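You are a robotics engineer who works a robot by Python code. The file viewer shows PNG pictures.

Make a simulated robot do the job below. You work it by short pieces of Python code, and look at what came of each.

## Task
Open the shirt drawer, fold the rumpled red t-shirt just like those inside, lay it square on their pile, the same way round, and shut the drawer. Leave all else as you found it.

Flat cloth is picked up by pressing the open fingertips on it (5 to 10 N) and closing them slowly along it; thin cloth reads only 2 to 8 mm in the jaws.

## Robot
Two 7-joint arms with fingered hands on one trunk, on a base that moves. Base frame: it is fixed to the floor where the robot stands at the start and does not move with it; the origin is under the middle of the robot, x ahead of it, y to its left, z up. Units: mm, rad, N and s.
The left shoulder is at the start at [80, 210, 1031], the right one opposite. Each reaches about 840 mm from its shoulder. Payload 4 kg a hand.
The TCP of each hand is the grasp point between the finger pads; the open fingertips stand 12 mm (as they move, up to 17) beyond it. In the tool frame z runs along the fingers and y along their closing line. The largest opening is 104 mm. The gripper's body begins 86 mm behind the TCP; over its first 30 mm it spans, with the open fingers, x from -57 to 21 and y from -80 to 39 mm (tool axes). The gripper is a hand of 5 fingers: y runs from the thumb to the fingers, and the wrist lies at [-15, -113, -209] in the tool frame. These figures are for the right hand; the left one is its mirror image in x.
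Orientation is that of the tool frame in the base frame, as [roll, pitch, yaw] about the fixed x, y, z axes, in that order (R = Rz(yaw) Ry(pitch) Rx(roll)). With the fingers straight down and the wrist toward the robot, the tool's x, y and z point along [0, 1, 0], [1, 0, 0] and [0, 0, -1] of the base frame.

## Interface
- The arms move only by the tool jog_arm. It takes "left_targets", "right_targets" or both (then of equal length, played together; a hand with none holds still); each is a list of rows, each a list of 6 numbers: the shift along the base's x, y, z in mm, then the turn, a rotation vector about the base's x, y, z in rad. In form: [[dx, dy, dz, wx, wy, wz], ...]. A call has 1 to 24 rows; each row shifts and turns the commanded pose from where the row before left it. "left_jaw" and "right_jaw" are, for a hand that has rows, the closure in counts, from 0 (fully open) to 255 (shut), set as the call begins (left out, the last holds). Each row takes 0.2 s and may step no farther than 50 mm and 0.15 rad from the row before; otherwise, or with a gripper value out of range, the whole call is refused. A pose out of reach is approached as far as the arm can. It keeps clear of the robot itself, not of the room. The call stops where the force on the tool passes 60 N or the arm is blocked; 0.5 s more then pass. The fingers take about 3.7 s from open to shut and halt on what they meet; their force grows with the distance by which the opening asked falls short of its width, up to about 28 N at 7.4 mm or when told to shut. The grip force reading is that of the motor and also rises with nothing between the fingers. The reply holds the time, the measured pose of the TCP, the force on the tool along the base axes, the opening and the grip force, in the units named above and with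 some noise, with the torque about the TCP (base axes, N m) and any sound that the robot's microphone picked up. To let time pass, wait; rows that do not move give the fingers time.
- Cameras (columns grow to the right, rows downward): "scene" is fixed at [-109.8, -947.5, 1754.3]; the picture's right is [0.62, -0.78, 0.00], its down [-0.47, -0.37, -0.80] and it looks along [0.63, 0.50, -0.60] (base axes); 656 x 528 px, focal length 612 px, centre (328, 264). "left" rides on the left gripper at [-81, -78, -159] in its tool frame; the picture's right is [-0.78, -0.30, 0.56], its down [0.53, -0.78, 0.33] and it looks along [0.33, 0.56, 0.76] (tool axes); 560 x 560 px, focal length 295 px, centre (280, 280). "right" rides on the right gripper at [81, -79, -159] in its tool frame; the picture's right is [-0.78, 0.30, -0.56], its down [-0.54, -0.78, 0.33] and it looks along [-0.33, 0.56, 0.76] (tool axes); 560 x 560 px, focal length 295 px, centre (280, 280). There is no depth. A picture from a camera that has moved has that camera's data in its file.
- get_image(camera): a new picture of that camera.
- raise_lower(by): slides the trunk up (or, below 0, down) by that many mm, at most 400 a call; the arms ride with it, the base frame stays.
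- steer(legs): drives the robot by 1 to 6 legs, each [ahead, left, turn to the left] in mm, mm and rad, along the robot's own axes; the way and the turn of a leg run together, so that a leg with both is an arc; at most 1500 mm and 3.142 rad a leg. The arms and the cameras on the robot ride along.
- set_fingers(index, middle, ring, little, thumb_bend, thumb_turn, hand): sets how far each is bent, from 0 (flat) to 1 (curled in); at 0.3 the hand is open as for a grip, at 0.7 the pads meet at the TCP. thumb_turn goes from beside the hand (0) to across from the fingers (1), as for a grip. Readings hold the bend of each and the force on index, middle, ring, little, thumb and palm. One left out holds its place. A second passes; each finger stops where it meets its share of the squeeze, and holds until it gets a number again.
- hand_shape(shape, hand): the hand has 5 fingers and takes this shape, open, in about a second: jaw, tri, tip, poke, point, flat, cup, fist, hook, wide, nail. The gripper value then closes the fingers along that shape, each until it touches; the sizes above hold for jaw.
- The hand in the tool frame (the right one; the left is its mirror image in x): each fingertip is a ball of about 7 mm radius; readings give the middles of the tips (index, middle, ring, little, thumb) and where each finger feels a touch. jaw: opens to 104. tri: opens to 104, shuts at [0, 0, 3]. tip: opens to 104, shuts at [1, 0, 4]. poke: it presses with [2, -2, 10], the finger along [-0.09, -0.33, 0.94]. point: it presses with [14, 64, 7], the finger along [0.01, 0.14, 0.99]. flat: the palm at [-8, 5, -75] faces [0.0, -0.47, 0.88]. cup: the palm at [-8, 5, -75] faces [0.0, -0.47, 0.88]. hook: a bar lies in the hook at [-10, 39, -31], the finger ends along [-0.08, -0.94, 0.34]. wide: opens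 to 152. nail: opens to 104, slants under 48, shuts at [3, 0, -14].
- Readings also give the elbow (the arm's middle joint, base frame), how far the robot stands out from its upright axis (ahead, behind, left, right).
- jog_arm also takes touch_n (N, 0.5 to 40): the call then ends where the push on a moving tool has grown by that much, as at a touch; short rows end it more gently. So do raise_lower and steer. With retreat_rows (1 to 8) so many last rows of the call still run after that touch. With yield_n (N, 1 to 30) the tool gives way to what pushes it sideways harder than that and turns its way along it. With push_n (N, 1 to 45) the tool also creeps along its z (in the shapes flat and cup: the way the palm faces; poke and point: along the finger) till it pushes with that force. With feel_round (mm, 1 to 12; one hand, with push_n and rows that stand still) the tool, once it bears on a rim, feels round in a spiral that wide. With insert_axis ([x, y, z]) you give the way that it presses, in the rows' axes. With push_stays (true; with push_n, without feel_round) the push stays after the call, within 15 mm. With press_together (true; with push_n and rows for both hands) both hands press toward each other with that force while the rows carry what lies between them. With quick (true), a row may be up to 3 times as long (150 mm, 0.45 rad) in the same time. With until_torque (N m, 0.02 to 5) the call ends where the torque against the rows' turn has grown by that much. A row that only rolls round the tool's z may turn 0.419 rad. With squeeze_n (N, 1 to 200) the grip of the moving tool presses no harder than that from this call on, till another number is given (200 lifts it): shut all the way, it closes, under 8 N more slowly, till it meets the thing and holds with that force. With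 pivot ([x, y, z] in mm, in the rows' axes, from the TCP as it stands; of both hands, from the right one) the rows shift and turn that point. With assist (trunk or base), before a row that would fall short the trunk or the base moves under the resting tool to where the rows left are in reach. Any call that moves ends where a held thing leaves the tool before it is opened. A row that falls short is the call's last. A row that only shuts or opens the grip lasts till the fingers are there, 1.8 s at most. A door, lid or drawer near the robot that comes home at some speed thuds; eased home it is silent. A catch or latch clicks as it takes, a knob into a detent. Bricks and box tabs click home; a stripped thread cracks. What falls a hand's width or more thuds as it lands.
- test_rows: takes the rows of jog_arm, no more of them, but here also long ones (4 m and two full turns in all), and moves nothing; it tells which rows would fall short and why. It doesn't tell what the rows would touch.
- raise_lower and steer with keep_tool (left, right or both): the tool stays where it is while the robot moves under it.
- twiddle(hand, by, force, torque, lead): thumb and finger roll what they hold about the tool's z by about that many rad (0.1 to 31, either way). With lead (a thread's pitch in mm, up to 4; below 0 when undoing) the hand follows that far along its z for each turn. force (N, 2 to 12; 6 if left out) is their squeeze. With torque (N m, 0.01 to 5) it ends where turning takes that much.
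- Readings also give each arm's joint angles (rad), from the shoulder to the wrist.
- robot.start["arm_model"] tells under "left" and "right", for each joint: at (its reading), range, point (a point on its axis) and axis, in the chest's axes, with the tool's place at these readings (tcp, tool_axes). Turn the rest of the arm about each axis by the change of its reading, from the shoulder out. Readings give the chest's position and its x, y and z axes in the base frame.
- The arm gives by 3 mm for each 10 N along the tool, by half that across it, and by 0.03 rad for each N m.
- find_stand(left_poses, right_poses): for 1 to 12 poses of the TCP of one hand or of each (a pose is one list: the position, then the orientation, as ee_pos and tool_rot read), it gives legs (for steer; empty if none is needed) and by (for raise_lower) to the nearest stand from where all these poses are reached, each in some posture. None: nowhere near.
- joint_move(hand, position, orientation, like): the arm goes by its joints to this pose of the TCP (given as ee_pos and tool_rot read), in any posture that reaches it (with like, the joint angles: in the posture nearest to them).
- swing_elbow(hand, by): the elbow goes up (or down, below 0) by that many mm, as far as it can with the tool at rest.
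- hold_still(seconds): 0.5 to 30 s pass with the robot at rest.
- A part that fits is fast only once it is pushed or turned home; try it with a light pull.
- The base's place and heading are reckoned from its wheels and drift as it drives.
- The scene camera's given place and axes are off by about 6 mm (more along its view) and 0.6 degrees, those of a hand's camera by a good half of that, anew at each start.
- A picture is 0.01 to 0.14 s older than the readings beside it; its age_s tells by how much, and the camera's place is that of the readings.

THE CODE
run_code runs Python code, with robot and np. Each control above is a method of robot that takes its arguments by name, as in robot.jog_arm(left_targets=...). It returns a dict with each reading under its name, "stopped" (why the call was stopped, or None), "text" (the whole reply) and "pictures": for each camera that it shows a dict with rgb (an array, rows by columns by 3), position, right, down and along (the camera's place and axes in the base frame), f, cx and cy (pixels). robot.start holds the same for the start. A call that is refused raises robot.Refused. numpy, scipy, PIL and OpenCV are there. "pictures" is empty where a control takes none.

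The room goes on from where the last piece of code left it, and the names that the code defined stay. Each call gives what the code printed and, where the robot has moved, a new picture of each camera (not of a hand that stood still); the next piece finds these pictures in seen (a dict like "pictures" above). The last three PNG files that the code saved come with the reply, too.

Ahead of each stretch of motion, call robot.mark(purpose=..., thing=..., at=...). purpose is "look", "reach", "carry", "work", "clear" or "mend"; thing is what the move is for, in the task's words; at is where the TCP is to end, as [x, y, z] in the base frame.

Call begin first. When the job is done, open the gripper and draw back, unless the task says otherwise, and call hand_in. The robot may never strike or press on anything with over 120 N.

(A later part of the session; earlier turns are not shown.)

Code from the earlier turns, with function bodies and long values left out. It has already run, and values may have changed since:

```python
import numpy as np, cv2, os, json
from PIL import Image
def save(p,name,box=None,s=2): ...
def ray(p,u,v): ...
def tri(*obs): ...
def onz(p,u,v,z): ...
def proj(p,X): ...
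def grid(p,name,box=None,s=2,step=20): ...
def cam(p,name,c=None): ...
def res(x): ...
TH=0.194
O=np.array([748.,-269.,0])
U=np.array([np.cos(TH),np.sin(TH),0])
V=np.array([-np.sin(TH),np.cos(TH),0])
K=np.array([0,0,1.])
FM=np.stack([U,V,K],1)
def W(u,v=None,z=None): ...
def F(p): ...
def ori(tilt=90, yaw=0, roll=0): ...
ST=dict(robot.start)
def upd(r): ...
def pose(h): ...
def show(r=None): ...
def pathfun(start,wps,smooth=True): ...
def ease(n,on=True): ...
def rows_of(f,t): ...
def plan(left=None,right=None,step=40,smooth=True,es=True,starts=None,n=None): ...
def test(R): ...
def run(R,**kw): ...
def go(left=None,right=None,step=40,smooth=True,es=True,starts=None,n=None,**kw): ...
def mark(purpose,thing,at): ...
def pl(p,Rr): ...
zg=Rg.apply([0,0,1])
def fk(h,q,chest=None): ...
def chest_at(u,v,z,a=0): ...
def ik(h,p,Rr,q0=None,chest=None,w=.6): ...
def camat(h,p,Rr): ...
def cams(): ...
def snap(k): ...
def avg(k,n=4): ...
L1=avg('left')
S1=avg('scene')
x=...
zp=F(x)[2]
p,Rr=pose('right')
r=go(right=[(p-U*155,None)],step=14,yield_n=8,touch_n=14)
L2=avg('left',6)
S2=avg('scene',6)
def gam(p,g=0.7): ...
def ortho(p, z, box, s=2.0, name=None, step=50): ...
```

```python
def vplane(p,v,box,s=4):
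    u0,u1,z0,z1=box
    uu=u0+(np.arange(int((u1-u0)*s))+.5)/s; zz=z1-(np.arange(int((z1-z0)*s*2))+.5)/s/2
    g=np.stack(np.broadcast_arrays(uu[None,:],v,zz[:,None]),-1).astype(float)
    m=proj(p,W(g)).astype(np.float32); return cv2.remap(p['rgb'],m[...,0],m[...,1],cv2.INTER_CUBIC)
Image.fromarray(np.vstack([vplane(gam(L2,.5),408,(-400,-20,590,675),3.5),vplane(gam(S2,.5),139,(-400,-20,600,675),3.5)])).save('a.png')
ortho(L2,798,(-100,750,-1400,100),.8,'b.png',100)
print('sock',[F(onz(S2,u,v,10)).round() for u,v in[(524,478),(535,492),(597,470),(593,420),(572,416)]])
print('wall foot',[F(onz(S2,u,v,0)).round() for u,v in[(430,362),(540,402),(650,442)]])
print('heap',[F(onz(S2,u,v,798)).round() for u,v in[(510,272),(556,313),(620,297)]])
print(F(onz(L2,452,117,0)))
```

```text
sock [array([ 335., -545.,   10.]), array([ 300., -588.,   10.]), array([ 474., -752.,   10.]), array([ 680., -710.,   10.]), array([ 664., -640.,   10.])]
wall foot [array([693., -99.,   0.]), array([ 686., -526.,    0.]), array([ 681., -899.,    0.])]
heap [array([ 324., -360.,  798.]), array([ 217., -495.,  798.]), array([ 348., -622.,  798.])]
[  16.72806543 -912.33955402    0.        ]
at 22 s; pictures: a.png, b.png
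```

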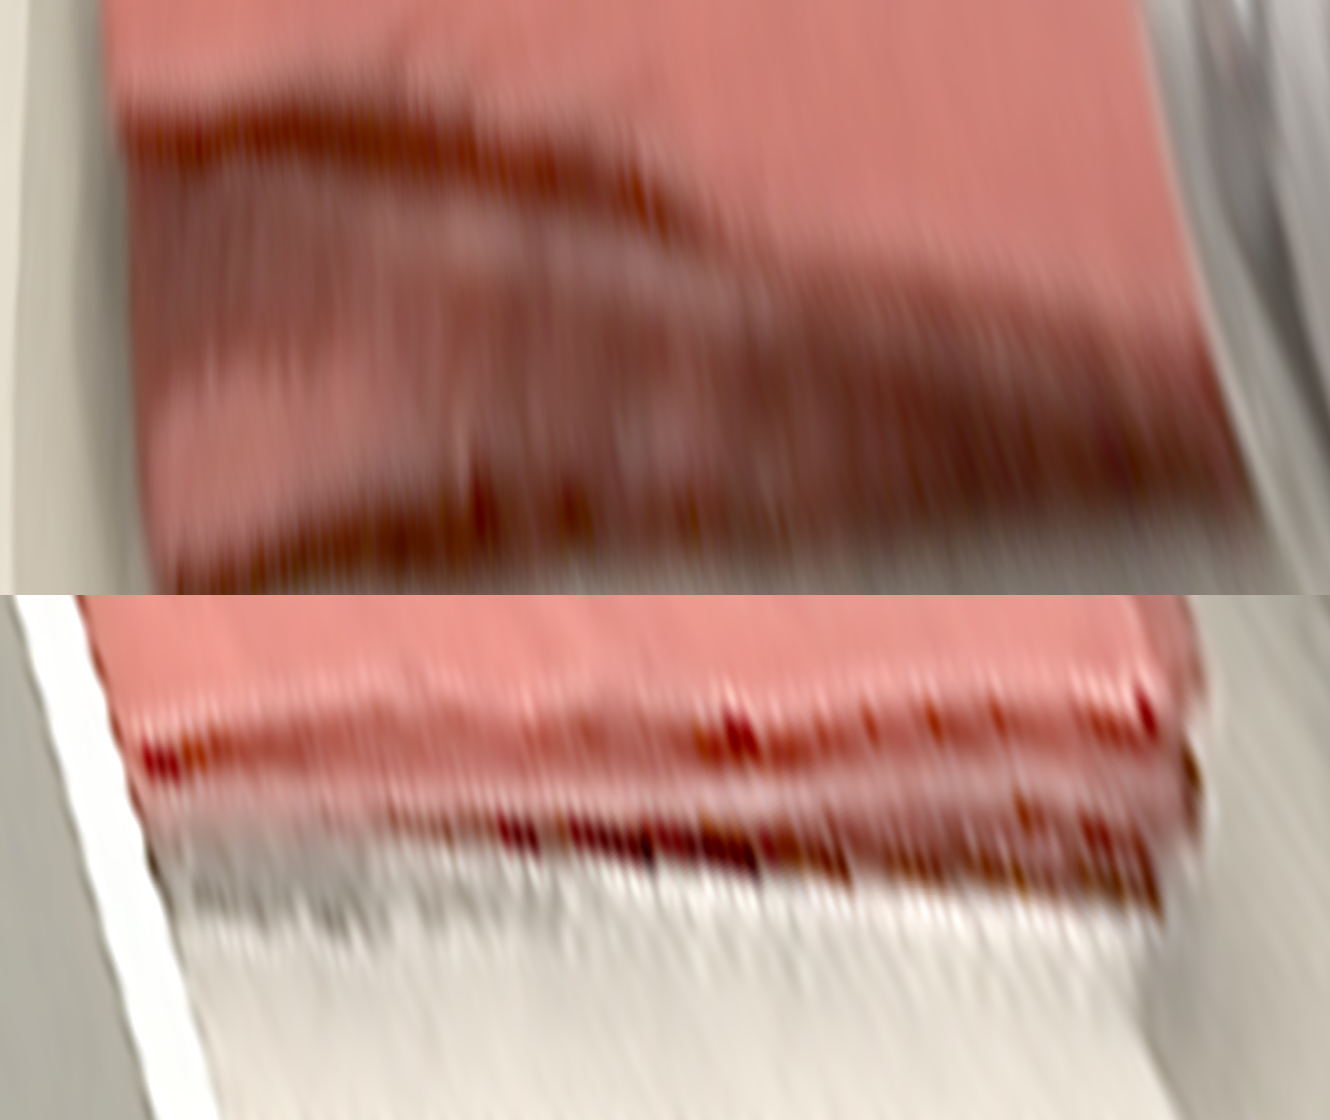

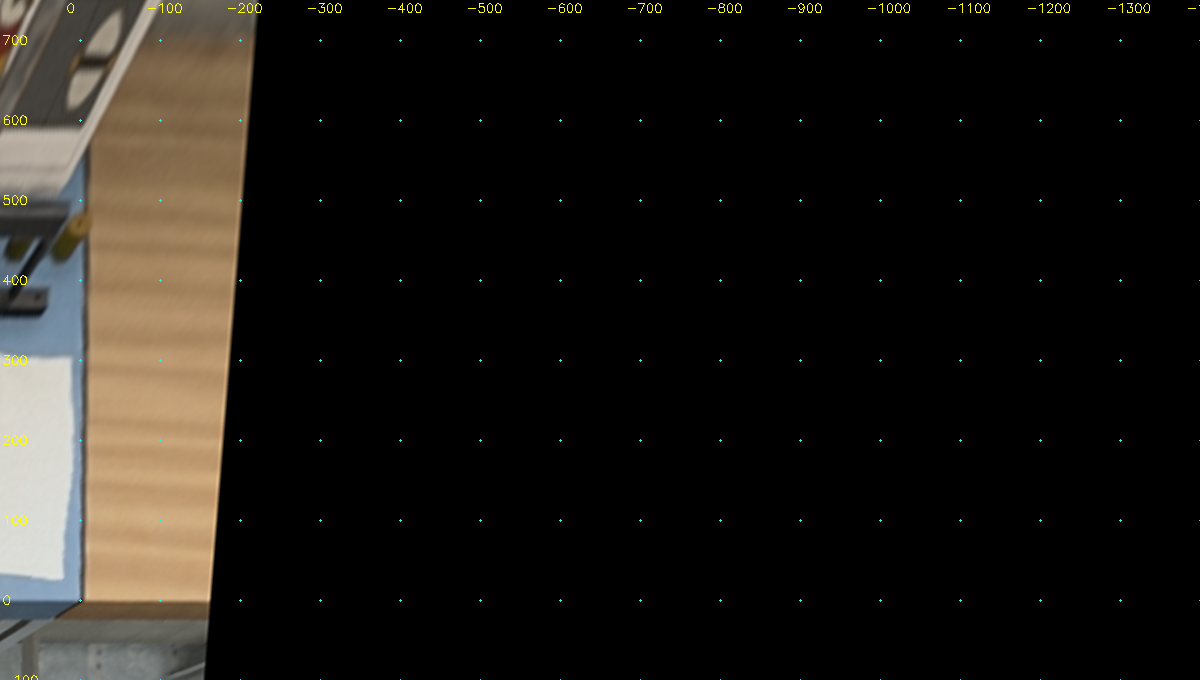

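```python
p,Rr=pose('right')
yawR=-np.degrees(TH)
Rt=(np.array([400,-190,890.]),ori(72,yawR)); Lt=(np.array([400,210,900.]),ori(72,yawR))
wp=[(p-zg*38,None),(p-zg*45+K*70+V*-15,ori(52)),(W(-480,290,850),ori(66,-5)),Rt]
R=plan(right=wp,left=[Lt],step=36); t=test(R)
print(F(Rt[0]))
for ch in (1230,1330,1430):
  for bu in (-330,):
    for h,pp,o in [('right',(330,-520,850),(90,0)),('right',(660,-700,810),(70,0)),('right',(30,-700,810),(90,0)),('right',(100,-500,1600),(30,0)),('right',(100,-500,1600),(0,0))]:
        q,e,J=ik(h,W(pp),ori(*o),robot.start[h+'_joint angles'],chest_at(bu,-480,ch)); print(ch,pp,o,round(e,1),q.round(2),F(J[3]).round())
```

```text
right hand would fall short: row 2, 8, 9, 10, 11, 12, 13, 14, 15, 16 (row 2: the arm would meet the robot's body; short by 22.0 mm and 0.0 rad; another posture of the arm reaches the last pose; with assist the robot looks for a place from which the rows are in reach)
left fingertips at the last pose, as now bent (base frame): [[456.0, 204.0, 916.0], [457.0, 221.0, 915.0], [457.0, 238.0, 919.0], [448.0, 253.0, 937.0], [344.0, 210.0, 881.0]]
right fingertips at the last pose, as now bent (base frame): [[404.0, -186.0, 893.0], [401.0, -204.0, 892.0], [402.0, -221.0, 895.0], [403.0, -235.0, 908.0], [396.0, -192.0, 891.0]]
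[-326.24180319  144.60735062  890.        ]
1230 (330, -520, 850) (90, 0) 0.0 [-0.25  0.79 -0.14  0.9  -0.14 -1.09  0.41] [ -59. -643. 1005.]
1230 (660, -700, 810) (70, 0) 175.9 [ 0.03  1.17 -0.27  0.05  0.16 -0.12  0.09] [  16. -704. 1095.]
1230 (30, -700, 810) (90, 0) 0.0 [-0.01 -0.36  0.11  2.07  0.1  -1.07 -0.1 ] [-376. -689.  956.]
1230 (100, -500, 1600) (30, 0) 0.0 [-0.48  2.02 -0.37  1.41 -0.35 -1.86  0.21] [  -2. -567. 1343.]
1230 (100, -500, 1600) (0, 0) 0.0 [-0.38  1.63 -0.42  1.8  -0.53 -1.37  0.28] [  30. -587. 1230.]
1330 (330, -520, 850) (90, 0) 0.0 [-0.27  0.78 -0.15  0.58 -0.2  -0.77  0.51] [ -62. -641. 1103.]
1330 (660, -700, 810) (70, 0) 217.1 [ 0.02  1.06  0.08  0.05 -0.29 -0.03  0.2 ] [  -0. -694. 1166.]
1330 (30, -700, 810) (90, 0) 0.0 [-0.06 -0.38  0.13  1.75  0.11 -0.73 -0.1 ] [-381. -695. 1059.]
1330 (100, -500, 1600) (30, 0) 0.0 [-0.46  1.71 -0.41  1.78 -0.45 -1.94  0.21] [  20. -565. 1355.]
1330 (100, -500, 1600) (0, 0) 0.0 [-0.36  1.28 -0.51  2.06 -0.7  -1.33  0.34] [  16. -601. 1227.]
1430 (330, -520, 850) (90, 0) 17.8 [-0.31  0.89 -0.3   0.05 -0.28 -0.36  0.8 ] [ -39. -629. 1227.]
1430 (660, -700, 810) (70, 0) 267.5 [ 0.02  0.96  0.2   0.05  0.03  0.04 -0.25] [ -16. -690. 1243.]
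1430 (30, -700, 810) (90, 0) 0.0 [-0.13 -0.29  0.17  1.34  0.14 -0.42 -0.12] [-355. -700. 1148.]
1430 (100, -500, 1600) (30, 0) 0.0 [-0.45  1.37 -0.48  2.06 -0.59 -1.92  0.25] [  13. -572. 1353.]
1430 (100, -500, 1600) (0, 0) 0.0 [-0.31  0.85 -0.64  2.21 -0.98 -1.16  0.51] [ -44. -637. 1220.]
at 22 s; pictures: scene
```

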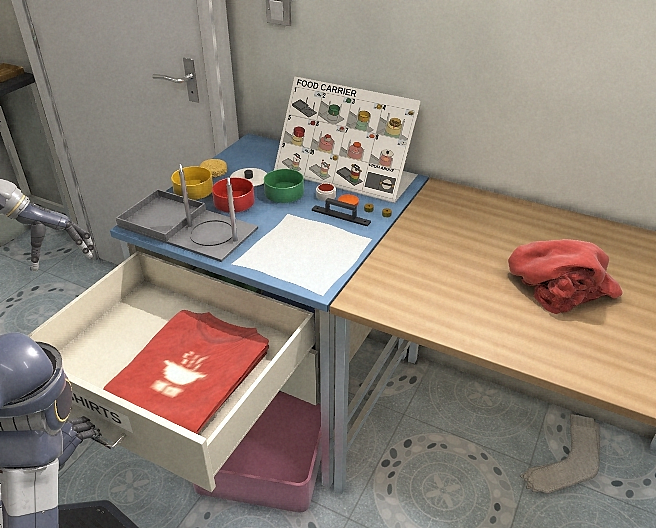

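```python
p,Rr=pose('right')
tgt=p-zg*16+K*3
t=test(plan(right=[(tgt,None)],step=10))
if 'every row' in t['text']:
    mark('clear','shirt drawer handle',tgt)
    r=upd(robot.jog_arm(right_targets=[[0]*6],right_jaw=145)); show(r)
    r=go(right=[(tgt,None)],step=10); show(r); print(r['right_fingertips'])
```

```text
every row is in reach
right fingertips at the last pose, as now bent (base frame): [[204.0, -9.0, 677.0], [205.0, -27.0, 675.0], [208.0, -44.0, 678.0], [206.0, -59.0, 691.0], [199.0, -16.0, 671.0]]
stopped: None
left F [-271.   539.6  930.5] force [ 2.   0.5 -0.1] w 103.7 ff [0.0, 0.0, 0.0, 0.0, 0.1, 0.1] elbow [-445.  861.  944.] q [ 1.29  1.32 -0.94  2.05  1.7  -1.57  0.41]
right F [-474.4  355.5  654. ] force [-2.  -1.5 -0.6] w 45.2 ff [0.0, 2.3, 0.0, 0.1, 0.0, 0.0] elbow [-819.   76.  812.] q [-0.7  -0.7  -0.63  1.74 -2.07 -1.17  1.93]
base [-682.  406.] -0.197 chest z 1030.5 t 24.5
stopped: None
left F [-270.8  539.6  930.4] force [ 1.5  1.3 -0.6] w 103.7 ff [0.0, 0.1, 0.0, 0.0, 0.0, 0.0] elbow [-445.  862.  944.] q [ 1.29  1.32 -0.94  2.05  1.7  -1.57  0.41]
right F [-490.   352.9  678. ] force [-0.8 -1.4  0.1] w 44.9 ff [0.1, 0.1, 0.0, 0.0, 0.1, 0.1] elbow [-825.   68.  822.] q [-0.71 -0.75 -0.68  1.8  -2.09 -1.22  1.91]
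base [-682.  406.] -0.197 chest z 1030.5 t 25.4
[[5.1, 28.9, 3.7], [-11.2, 29.2, 3.5], [-27.9, 30.1, -0.7], [-41.4, 32.1, -12.0], [-0.7, -31.0, 3.5]]
at 25 s; pictures: scene, right
```

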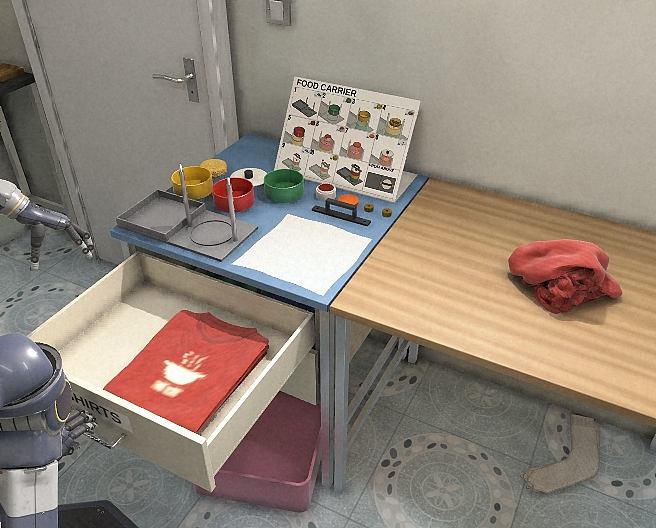

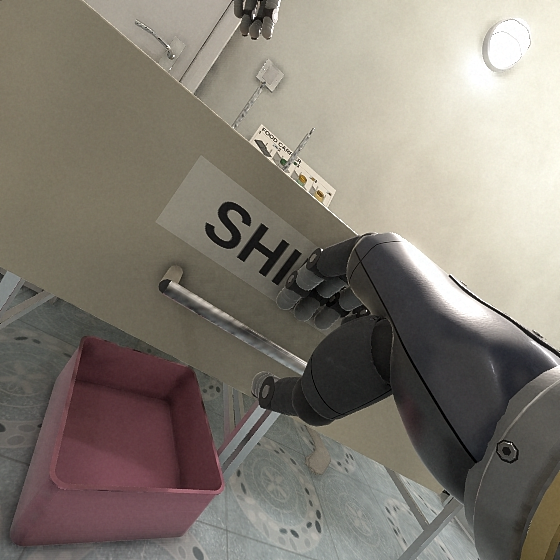

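```python
p,Rr=pose('right')
mark('clear','shirt drawer',p+K*220)
r=upd(robot.raise_lower(by=220)); show(r)
Rt=(np.array([420,-200,1060.]),ori(72,yawR)); Lt=(np.array([420,200,1060.]),ori(72,yawR))
p,Rr=pose('right')
R=plan(right=[(p+np.array([120,-60,60]),ori(52,-4)),Rt],left=[Lt],step=36); t=test(R)
```

```text
stopped: None
left F [-270.3  539.7 1150.2] force [ 1.1 -0.3 -1.4] w 103.7 ff [0.0, 0.0, 0.0, 0.0, 0.0, 0.0] elbow [-446.  861. 1164.] q [ 1.29  1.32 -0.94  2.05  1.7  -1.57  0.41]
right F [-490.1  353.   897.4] force [-0.8 -0.   0.1] w 44.9 ff [0.1, 0.0, 0.1, 0.1, 0.0, 0.1] elbow [-827.   70. 1043.] q [-0.71 -0.75 -0.68  1.8  -2.09 -1.22  1.92]
base [-682.  406.] -0.197 chest z 1250.6 t 28.7
every row is in reach
left fingertips at the last pose, as now bent (base frame): [[476.0, 194.0, 1075.0], [477.0, 211.0, 1075.0], [477.0, 228.0, 1079.0], [468.0, 243.0, 1096.0], [364.0, 200.0, 1041.0]]
right fingertips at the last pose, as now bent (base frame): [[449.0, -194.0, 1066.0], [449.0, -211.0, 1066.0], [449.0, -228.0, 1070.0], [447.0, -242.0, 1082.0], [392.0, -200.0, 1048.0]]
at 29 s; pictures: scene, right, left
```

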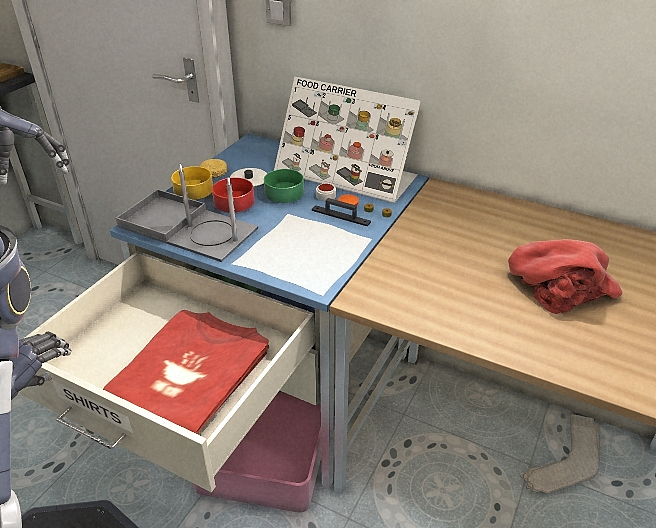

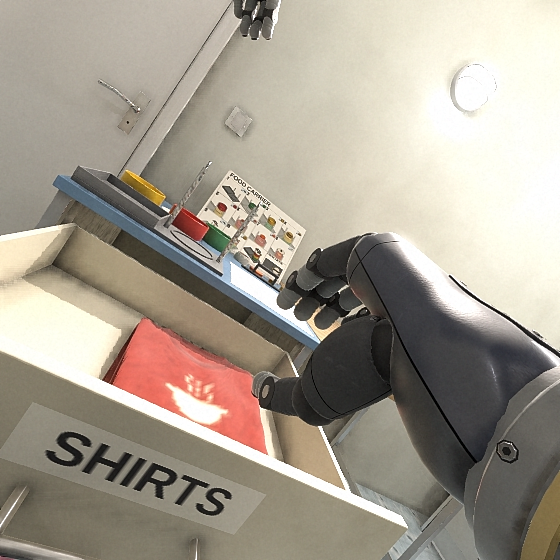

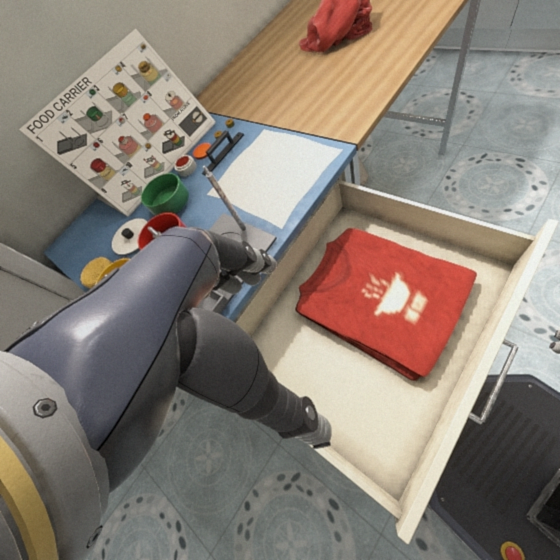

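```python
L3=cams()['left']
mark('reach','red t-shirt',Rt[0])
r=run(R,right_jaw=0); show(r)
def legs_to(targets):
    # targets: list of (u,v,heading rel. furniture); legs are arcs in the robot's own axes
    x,y,a=ST['robot x, y, heading']; cur=np.array([x,y]); out=[]
    for u,v,h in targets:
        t=W(u,v,0)[:2]; d=t-cur; w=TH+h-a
        c,s=np.cos(a),np.sin(a); dl=np.array([c*d[0]+s*d[1],-s*d[0]+c*d[1]])
        if abs(w)>1e-4:
            A=np.array([[np.sin(w),-(1-np.cos(w))],[1-np.cos(w),np.sin(w)]])/w; dl=np.linalg.solve(A,dl)
        out.append([round(float(dl[0]),1),round(float(dl[1]),1),round(float(w),4)]); cur=t; a=TH+h
    return out
lg=legs_to([(-690,-260,0),(-320,-480,0)]); print(lg)
mark('reach','red t-shirt',W(100,-680,1060))
r=upd(robot.steer(legs=lg)); show(r); print(r['text'][-400:])
```

```text
stopped: None
left F [-232.2  522.6 1060.8] force [-0.9  0.7 -0.6] w 103.7 ff [0.2, 0.1, 0.0, 0.0, 0.0, 0.0] elbow [-458.  839. 1103.] q [ 1.28  1.06 -1.54  2.44  0.43 -1.45  0.96]
right F [-307.9  131.  1061.5] force [ 0.2 -0.  -0.3] w 98.3 ff [0.0, 0.0, 0.0, 0.0, 0.1, 0.1] elbow [-596.  206.  954.] q [-0.4   0.23  0.46  2.44 -0.02 -1.69 -0.11]
base [-682.  406.] -0.197 chest z 1249.8 t 31.4
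[[58.0, -664.7, 0.197], [370.0, -220.0, 0.0]]
stopped: None
left F [ 104.4 -291.5 1060.1] force [-0.1  0.6  0.1] w 103.7 ff [0.0, 0.0, 0.1, 0.1, 0.0, 0.1] elbow [-175.  -20. 1103.] q [ 1.28  1.06 -1.54  2.44  0.43 -1.44  0.96]
right F [  97.8 -690.8 1060.4] force [ 0.3 -0.5 -0.3] w 98.3 ff [0.1, 0.0, 0.0, 0.0, 0.0, 0.0] elbow [-201. -668.  953.] q [-0.4   0.22  0.46  2.44 -0.02 -1.68 -0.11]
base [-320. -480.] -0.018 chest z 1249.8 t 37.8
, -19.3], [1.0, -58.8, 2.2]]
right_joint angles: [-0.401, 0.223, 0.457, 2.442, -0.019, -1.682, -0.108]
right_elbow: [679.0, -963.0, 953.0]
trunk travel left (down, up): [-625.0, 215.0]
robot x, y, heading: [526.1, -802.0, 0.176]
stands out: [490.0, 270.0, 540.0, 290.0]
chest position: [529.8, -803.7, 1249.8]
chest axes: [[0.9846, 0.1749, -0.0023], [-0.1749, 0.9846, -0.0003], [0.0022, 0.0007, 1.0]]
at 38 s; pictures: scene, right, left
```

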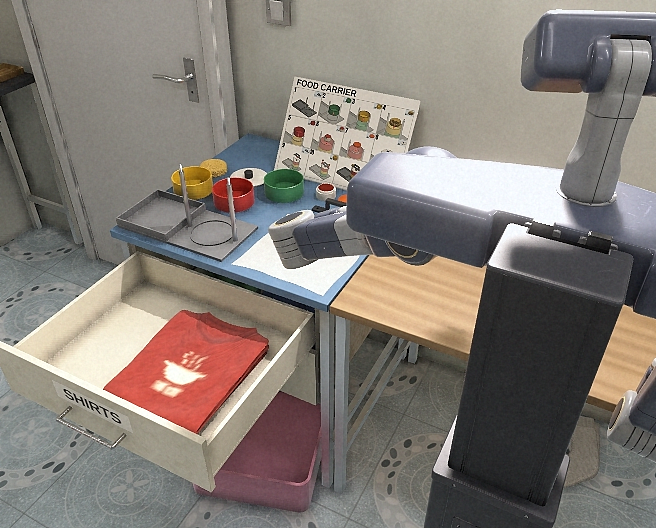

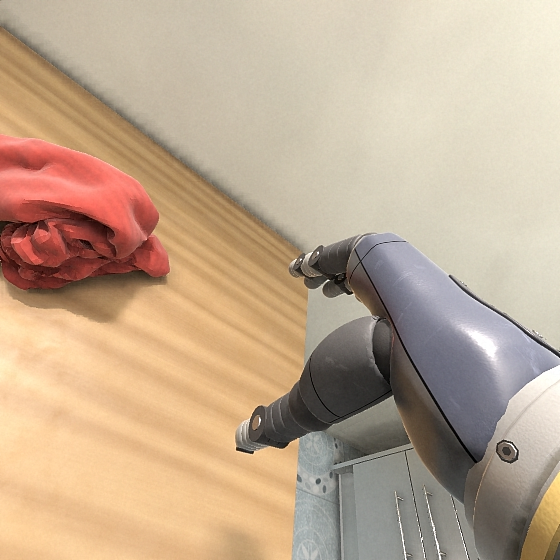

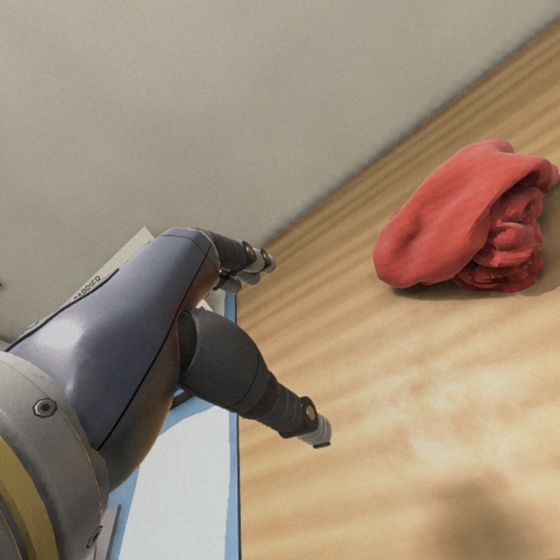

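```python
L4=avg('left',5); R4=avg('right',5)
grid(gam(L4,.75),'a.png',(360,125,560,310),6,20); grid(gam(R4,.75),'b.png',(0,120,200,310),6,20)
Image.fromarray(np.vstack([ortho(p,798,(-50,780,-1150,150),.9,None,100) for p in(L4,R4)])).save('c.png')
```

```text
at 38 s; pictures: a.png, b.png, c.png
```

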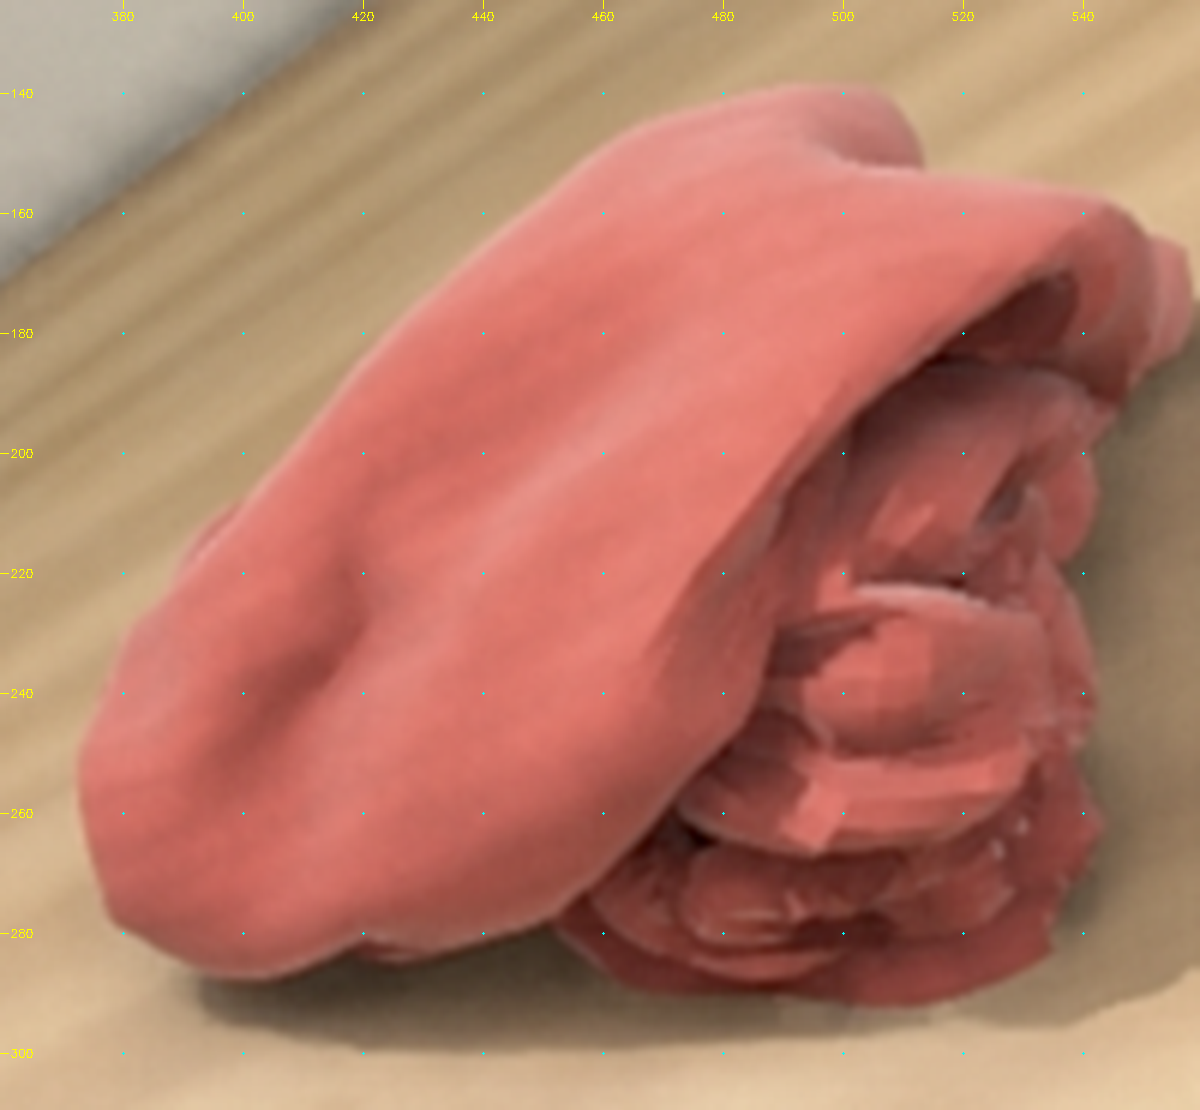

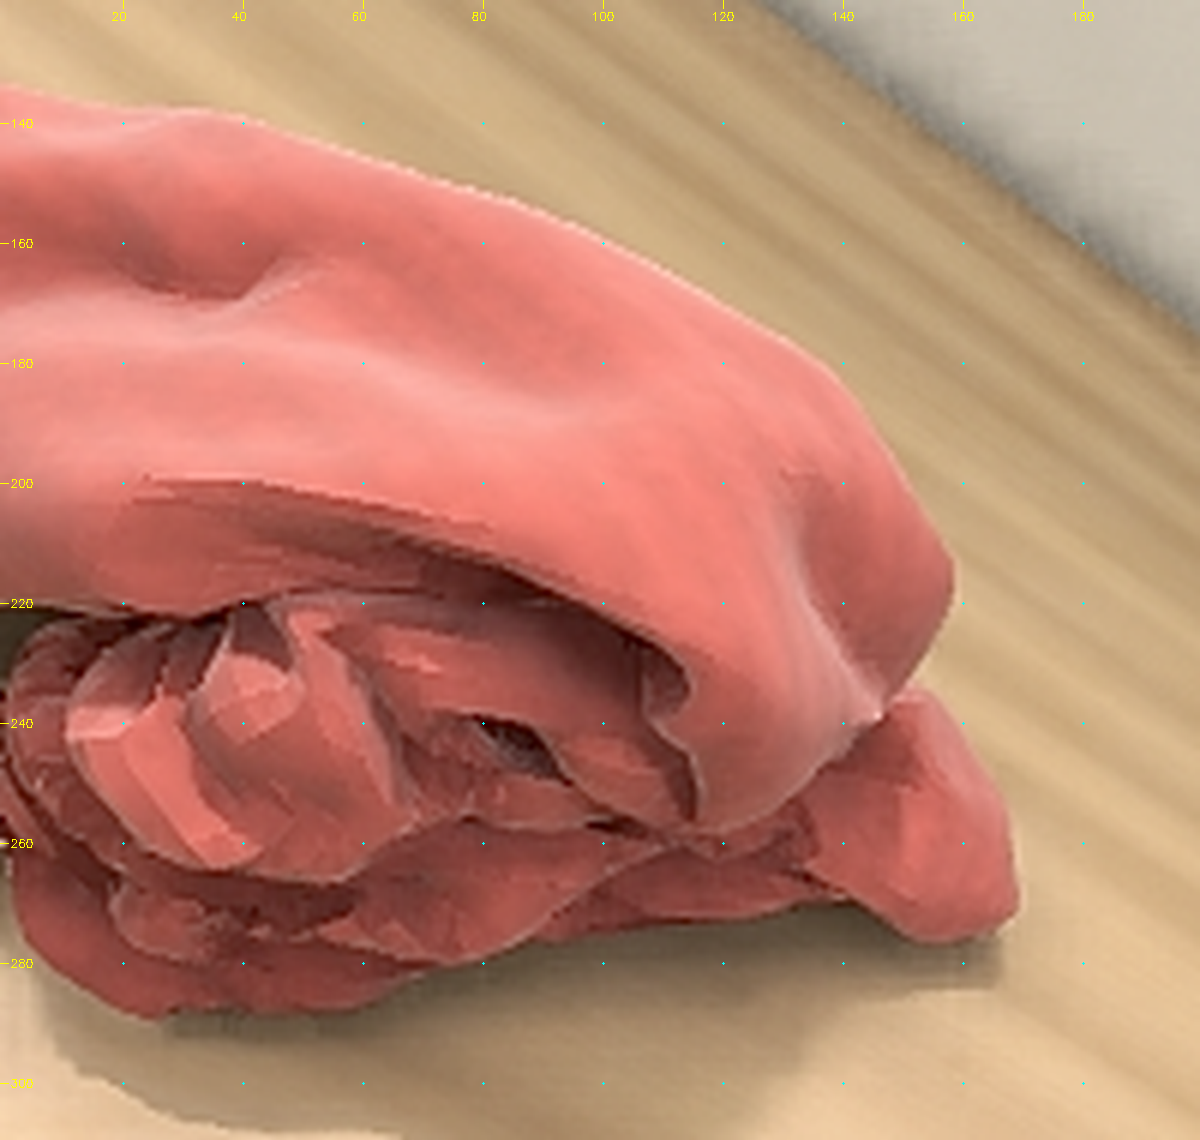

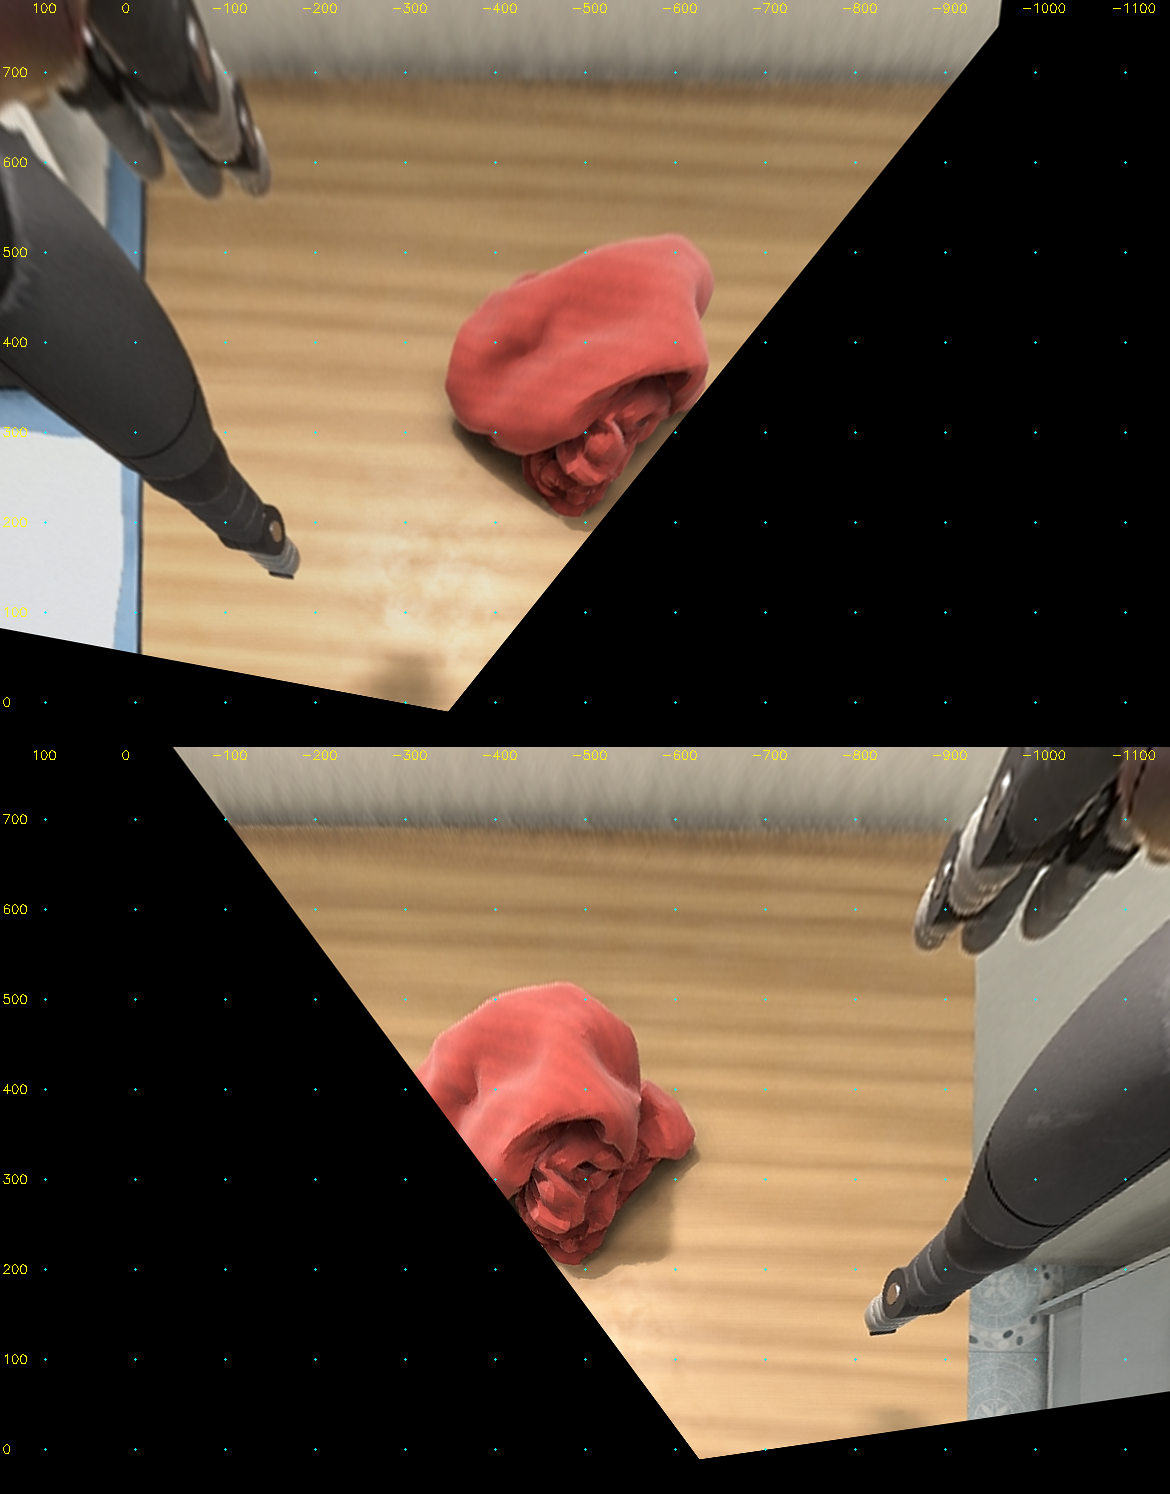

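```python
def epi(p1,u,v,p2,zs=(800,830,860,890,920)):
    return [(z,proj(p2,onz(p1,u,v,z)).round().tolist()) for z in zs]
for n,o in dict(edgeL=((L4,467,234),(R4,24,199)),hole=((L4,527,209),(R4,86,243)),rose=((L4,505,238),(R4,41,235)),flapR=((L4,541,160),(R4,113,229)),dent=((L4,412,237),(R4,0,150)),low=((L4,510,291),(R4,25,288))).items():
    x,e=tri(*o); print(n,F(x).round(),e)
print(epi(R4,90,215,L4)); print(epi(R4,60,204,L4)); print(epi(R4,133,200,L4))
# table edges
print('left edge',[F(onz(L4,u,v,798)).round() for u,v in[(237.5,300),(238,400),(239.5,550)]])
print('right edge',[F(onz(R4,u,v,798)).round() for u,v in[(307,300),(303,370),(298,460),(293,555)]])
print('back',[F(onz(R4,u,v,798)).round() for u,v in[(2,27),(130,122),(200,175),(290,243)]],[F(onz(L4,u,v,798)).round() for u,v in[(280,232),(360,172),(416,126),(555,22)]])
```

```text
edgeL [ 236. -458.  900.] [0.3, 0.3]
hole [ 242. -523.  880.] [1.1, 1.1]
rose [ 224. -487.  877.] [0.2, 0.2]
flapR [ 239. -544.  929.] [2.2, 2.2]
dent [ 267. -412.  913.] [0.5, 0.5]
low [ 236. -480.  755.] [2.4, 2.4]
[(800, [445.0, 226.0]), (830, [457.0, 219.0]), (860, [471.0, 210.0]), (890, [488.0, 199.0]), (920, [510.0, 185.0])]
[(800, [428.0, 244.0]), (830, [439.0, 237.0]), (860, [452.0, 228.0]), (890, [470.0, 218.0]), (920, [491.0, 204.0])]
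[(800, [431.0, 193.0]), (830, [441.0, 186.0]), (860, [453.0, 178.0]), (890, [468.0, 168.0]), (920, [487.0, 155.0])]
left edge [array([548., -17., 798.]), array([275., -10., 798.]), array([ 63.,  -5., 798.])]
right edge [array([ 503., -933.,  798.]), array([ 304., -930.,  798.]), array([ 145., -928.,  798.]), array([  36., -927.,  798.])]
back [array([ 693., -111.,  798.]), array([ 694., -378.,  798.]), array([ 690., -565.,  798.]), array([ 685., -861.,  798.])] [array([ 697., -186.,  798.]), array([ 688., -443.,  798.]), array([ 699., -601.,  798.]), array([ 685., -898.,  798.])]
at 38 s; pictures: none, as the robot has not moved
```

```python
def setframe(o,th):
    global O,TH,U,V,FM
    O=np.array(o,float); TH=th; U=np.array([np.cos(TH),np.sin(TH),0]); V=np.array([-np.sin(TH),np.cos(TH),0]); FM=np.stack([U,V,K],1)
O0,TH0=O.copy(),TH
setframe(W(-1,2.5,0),0.179)
e1=tri((L4,510,185),(R4,90,215))[0]; e2=tri((L4,487,206),(R4,60,204))[0]; print(F(e1),F(e2))
Rg=ori(30,10); zg=Rg.apply([0,0,1]); G=W(F(e1)*.6+F(e2)*.4)+Rg.apply([8,0,0])+U*24-K*2
pre=G-zg*20-U*55
print(F(G),F(pre))
R=plan(right=[(W(120,-580,985),ori(48,6)),(pre,Rg)],step=36); t=test(R)
if 'every row' in t['text']:
    mark('reach','red t-shirt',pre); r=run(R,right_jaw=135); show(r)
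```

```text
[ 254.8210292  -514.55147521  919.3       ] [ 250.11042982 -486.66724574  915.2       ]
[ 275.54760403 -495.5193214   915.66      ] [ 203.49023339 -498.52699606  925.66      ]
every row is in reach
right fingertips at the last pose, as now bent (base frame): [[1062.0, -705.0, 975.0], [1069.0, -720.0, 975.0], [1073.0, -737.0, 976.0], [1062.0, -758.0, 986.0], [1009.0, -731.0, 874.0]]
stopped: None
left F [ 108.7 -291.7 1060.4] force [-0.9  2.1  0.2] w 103.7 ff [0.0, 0.0, 0.0, 0.1, 0.0, 0.0] elbow [-174.  -25. 1103.] q [ 1.28  1.06 -1.54  2.44  0.43 -1.44  0.96]
right F [ 202.8 -497.6  925.7] force [-0.4 -0.4  0.4] w 49.1 ff [0.1, 0.0, 0.1, 0.0, 0.0, 0.0] elbow [-275. -728.  954.] q [-0.56 -0.1  -0.06  1.54 -2.1  -0.52  2.1 ]
base [-312. -487.] -0.003 chest z 1249.8 t 40.4
at 40 s; pictures: scene, right
```

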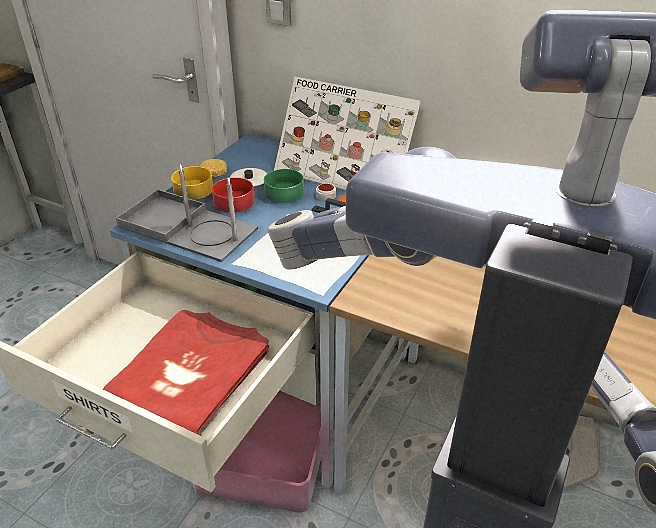

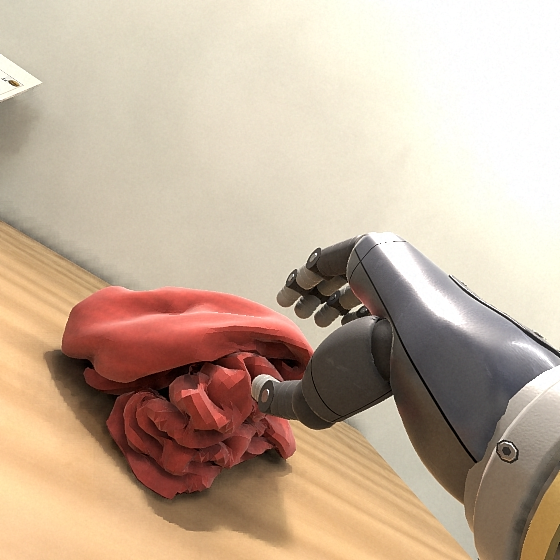

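```python
R5=avg('right',4); L5=avg('left',4)
grid(gam(R5,.75),'a.png',(50,260,340,510),4.5,20); grid(gam(L5,.75),'b.png',(360,125,560,330),5,20)
print(proj(R5,e1),proj(R5,e2),proj(R5,G))
```

```text
[281.72169761 343.74557874] [251.59790349 331.7030608 ] [257.3699426  331.37044948]
at 40 s; pictures: a.png, b.png
```

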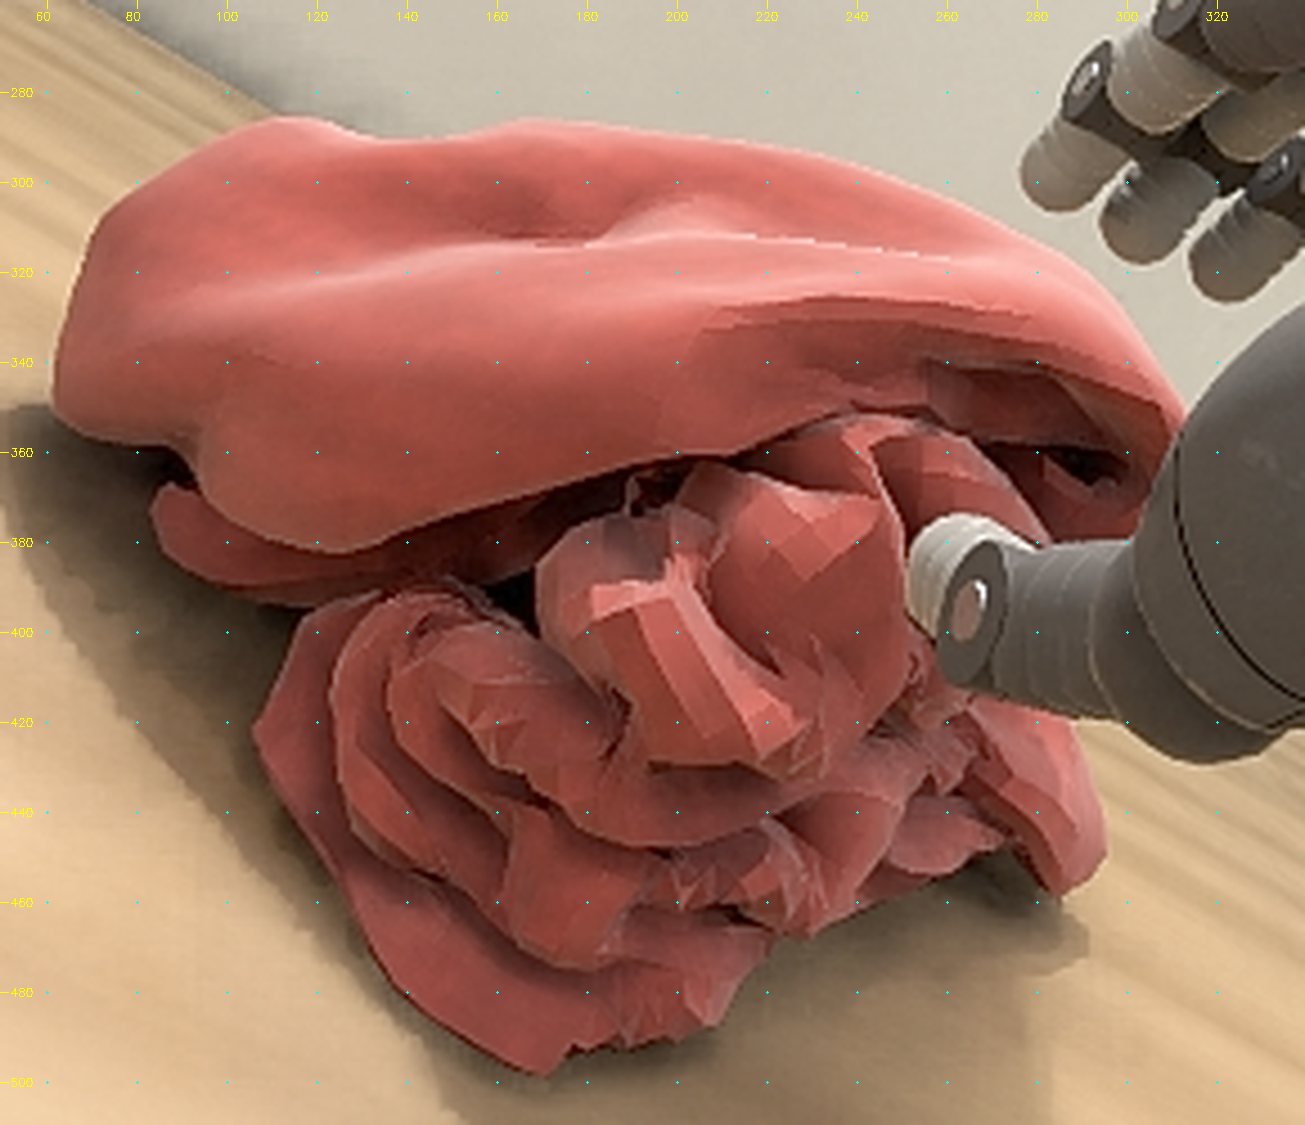

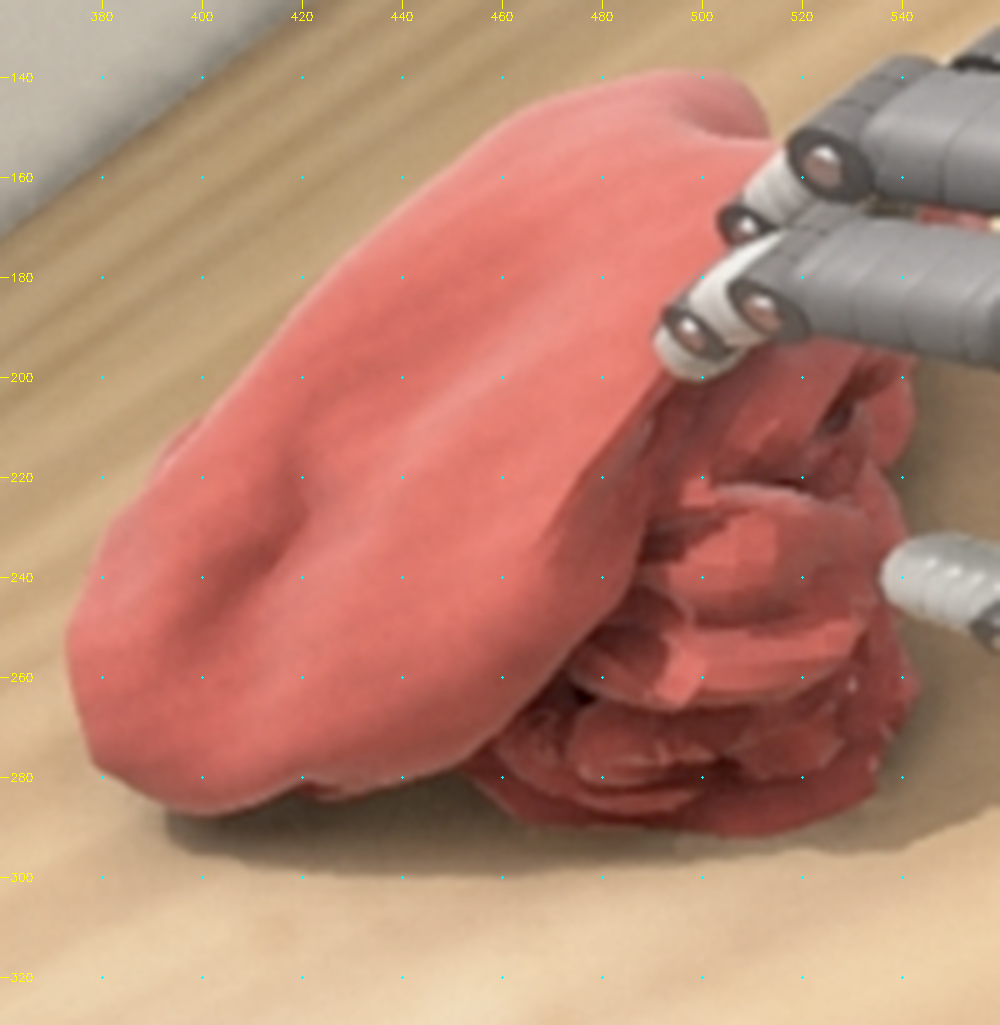

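```python
G2=G+V*-6+U*3
mark('reach','red t-shirt',G2)
r=go(right=[(G2,Rg)],step=22); show(r)
def shut(hands,n=2,**kw):
    a={}
    for h in hands: a[h+'_targets']=[[0]*6]*n; a[h+'_jaw']=255
    return upd(robot.jog_arm(**a,**kw))
r=shut(['right']); show(r); print(r['right_fingertips'])
```

```text
stopped: None
left F [ 109.1 -291.5 1060.3] force [-0.2  0.2 -1.3] w 103.7 ff [0.1, 0.0, 0.0, 0.1, 0.0, 0.0] elbow [-174.  -25. 1103.] q [ 1.28  1.06 -1.54  2.44  0.43 -1.44  0.96]
right F [ 278.4 -501.8  915.5] force [-0.1 -0.3  0.5] w 49.1 ff [0.0, 0.1, 0.0, 0.0, 0.1, 0.0] elbow [-222. -695.  949.] q [-0.47  0.1   0.    1.31 -2.34 -0.4   2.34]
base [-312. -487.] -0.003 chest z 1249.8 t 41.7
stopped: None
left F [ 108.9 -291.6 1060.3] force [ 0.3 -0.5 -2.1] w 103.7 ff [0.0, 0.0, 0.0, 0.0, 0.0, 0.0] elbow [-174.  -25. 1103.] q [ 1.28  1.06 -1.54  2.44  0.43 -1.44  0.96]
right F [ 277.9 -501.9  915.7] force [ 0.4 -0.6  0.5] w 0.0 ff [0.0, 0.0, 0.0, 0.0, 0.0, 0.0] elbow [-222. -695.  949.] q [-0.47  0.1   0.    1.31 -2.34 -0.4   2.34]
base [-312. -487.] -0.003 chest z 1249.8 t 44.3
[[6.0, 3.3, 4.1], [-5.8, 5.3, 4.4], [-27.3, 0.4, 0.0], [-41.6, 0.9, -12.2], [0.9, -13.7, 4.0]]
at 44 s; pictures: scene, right
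```

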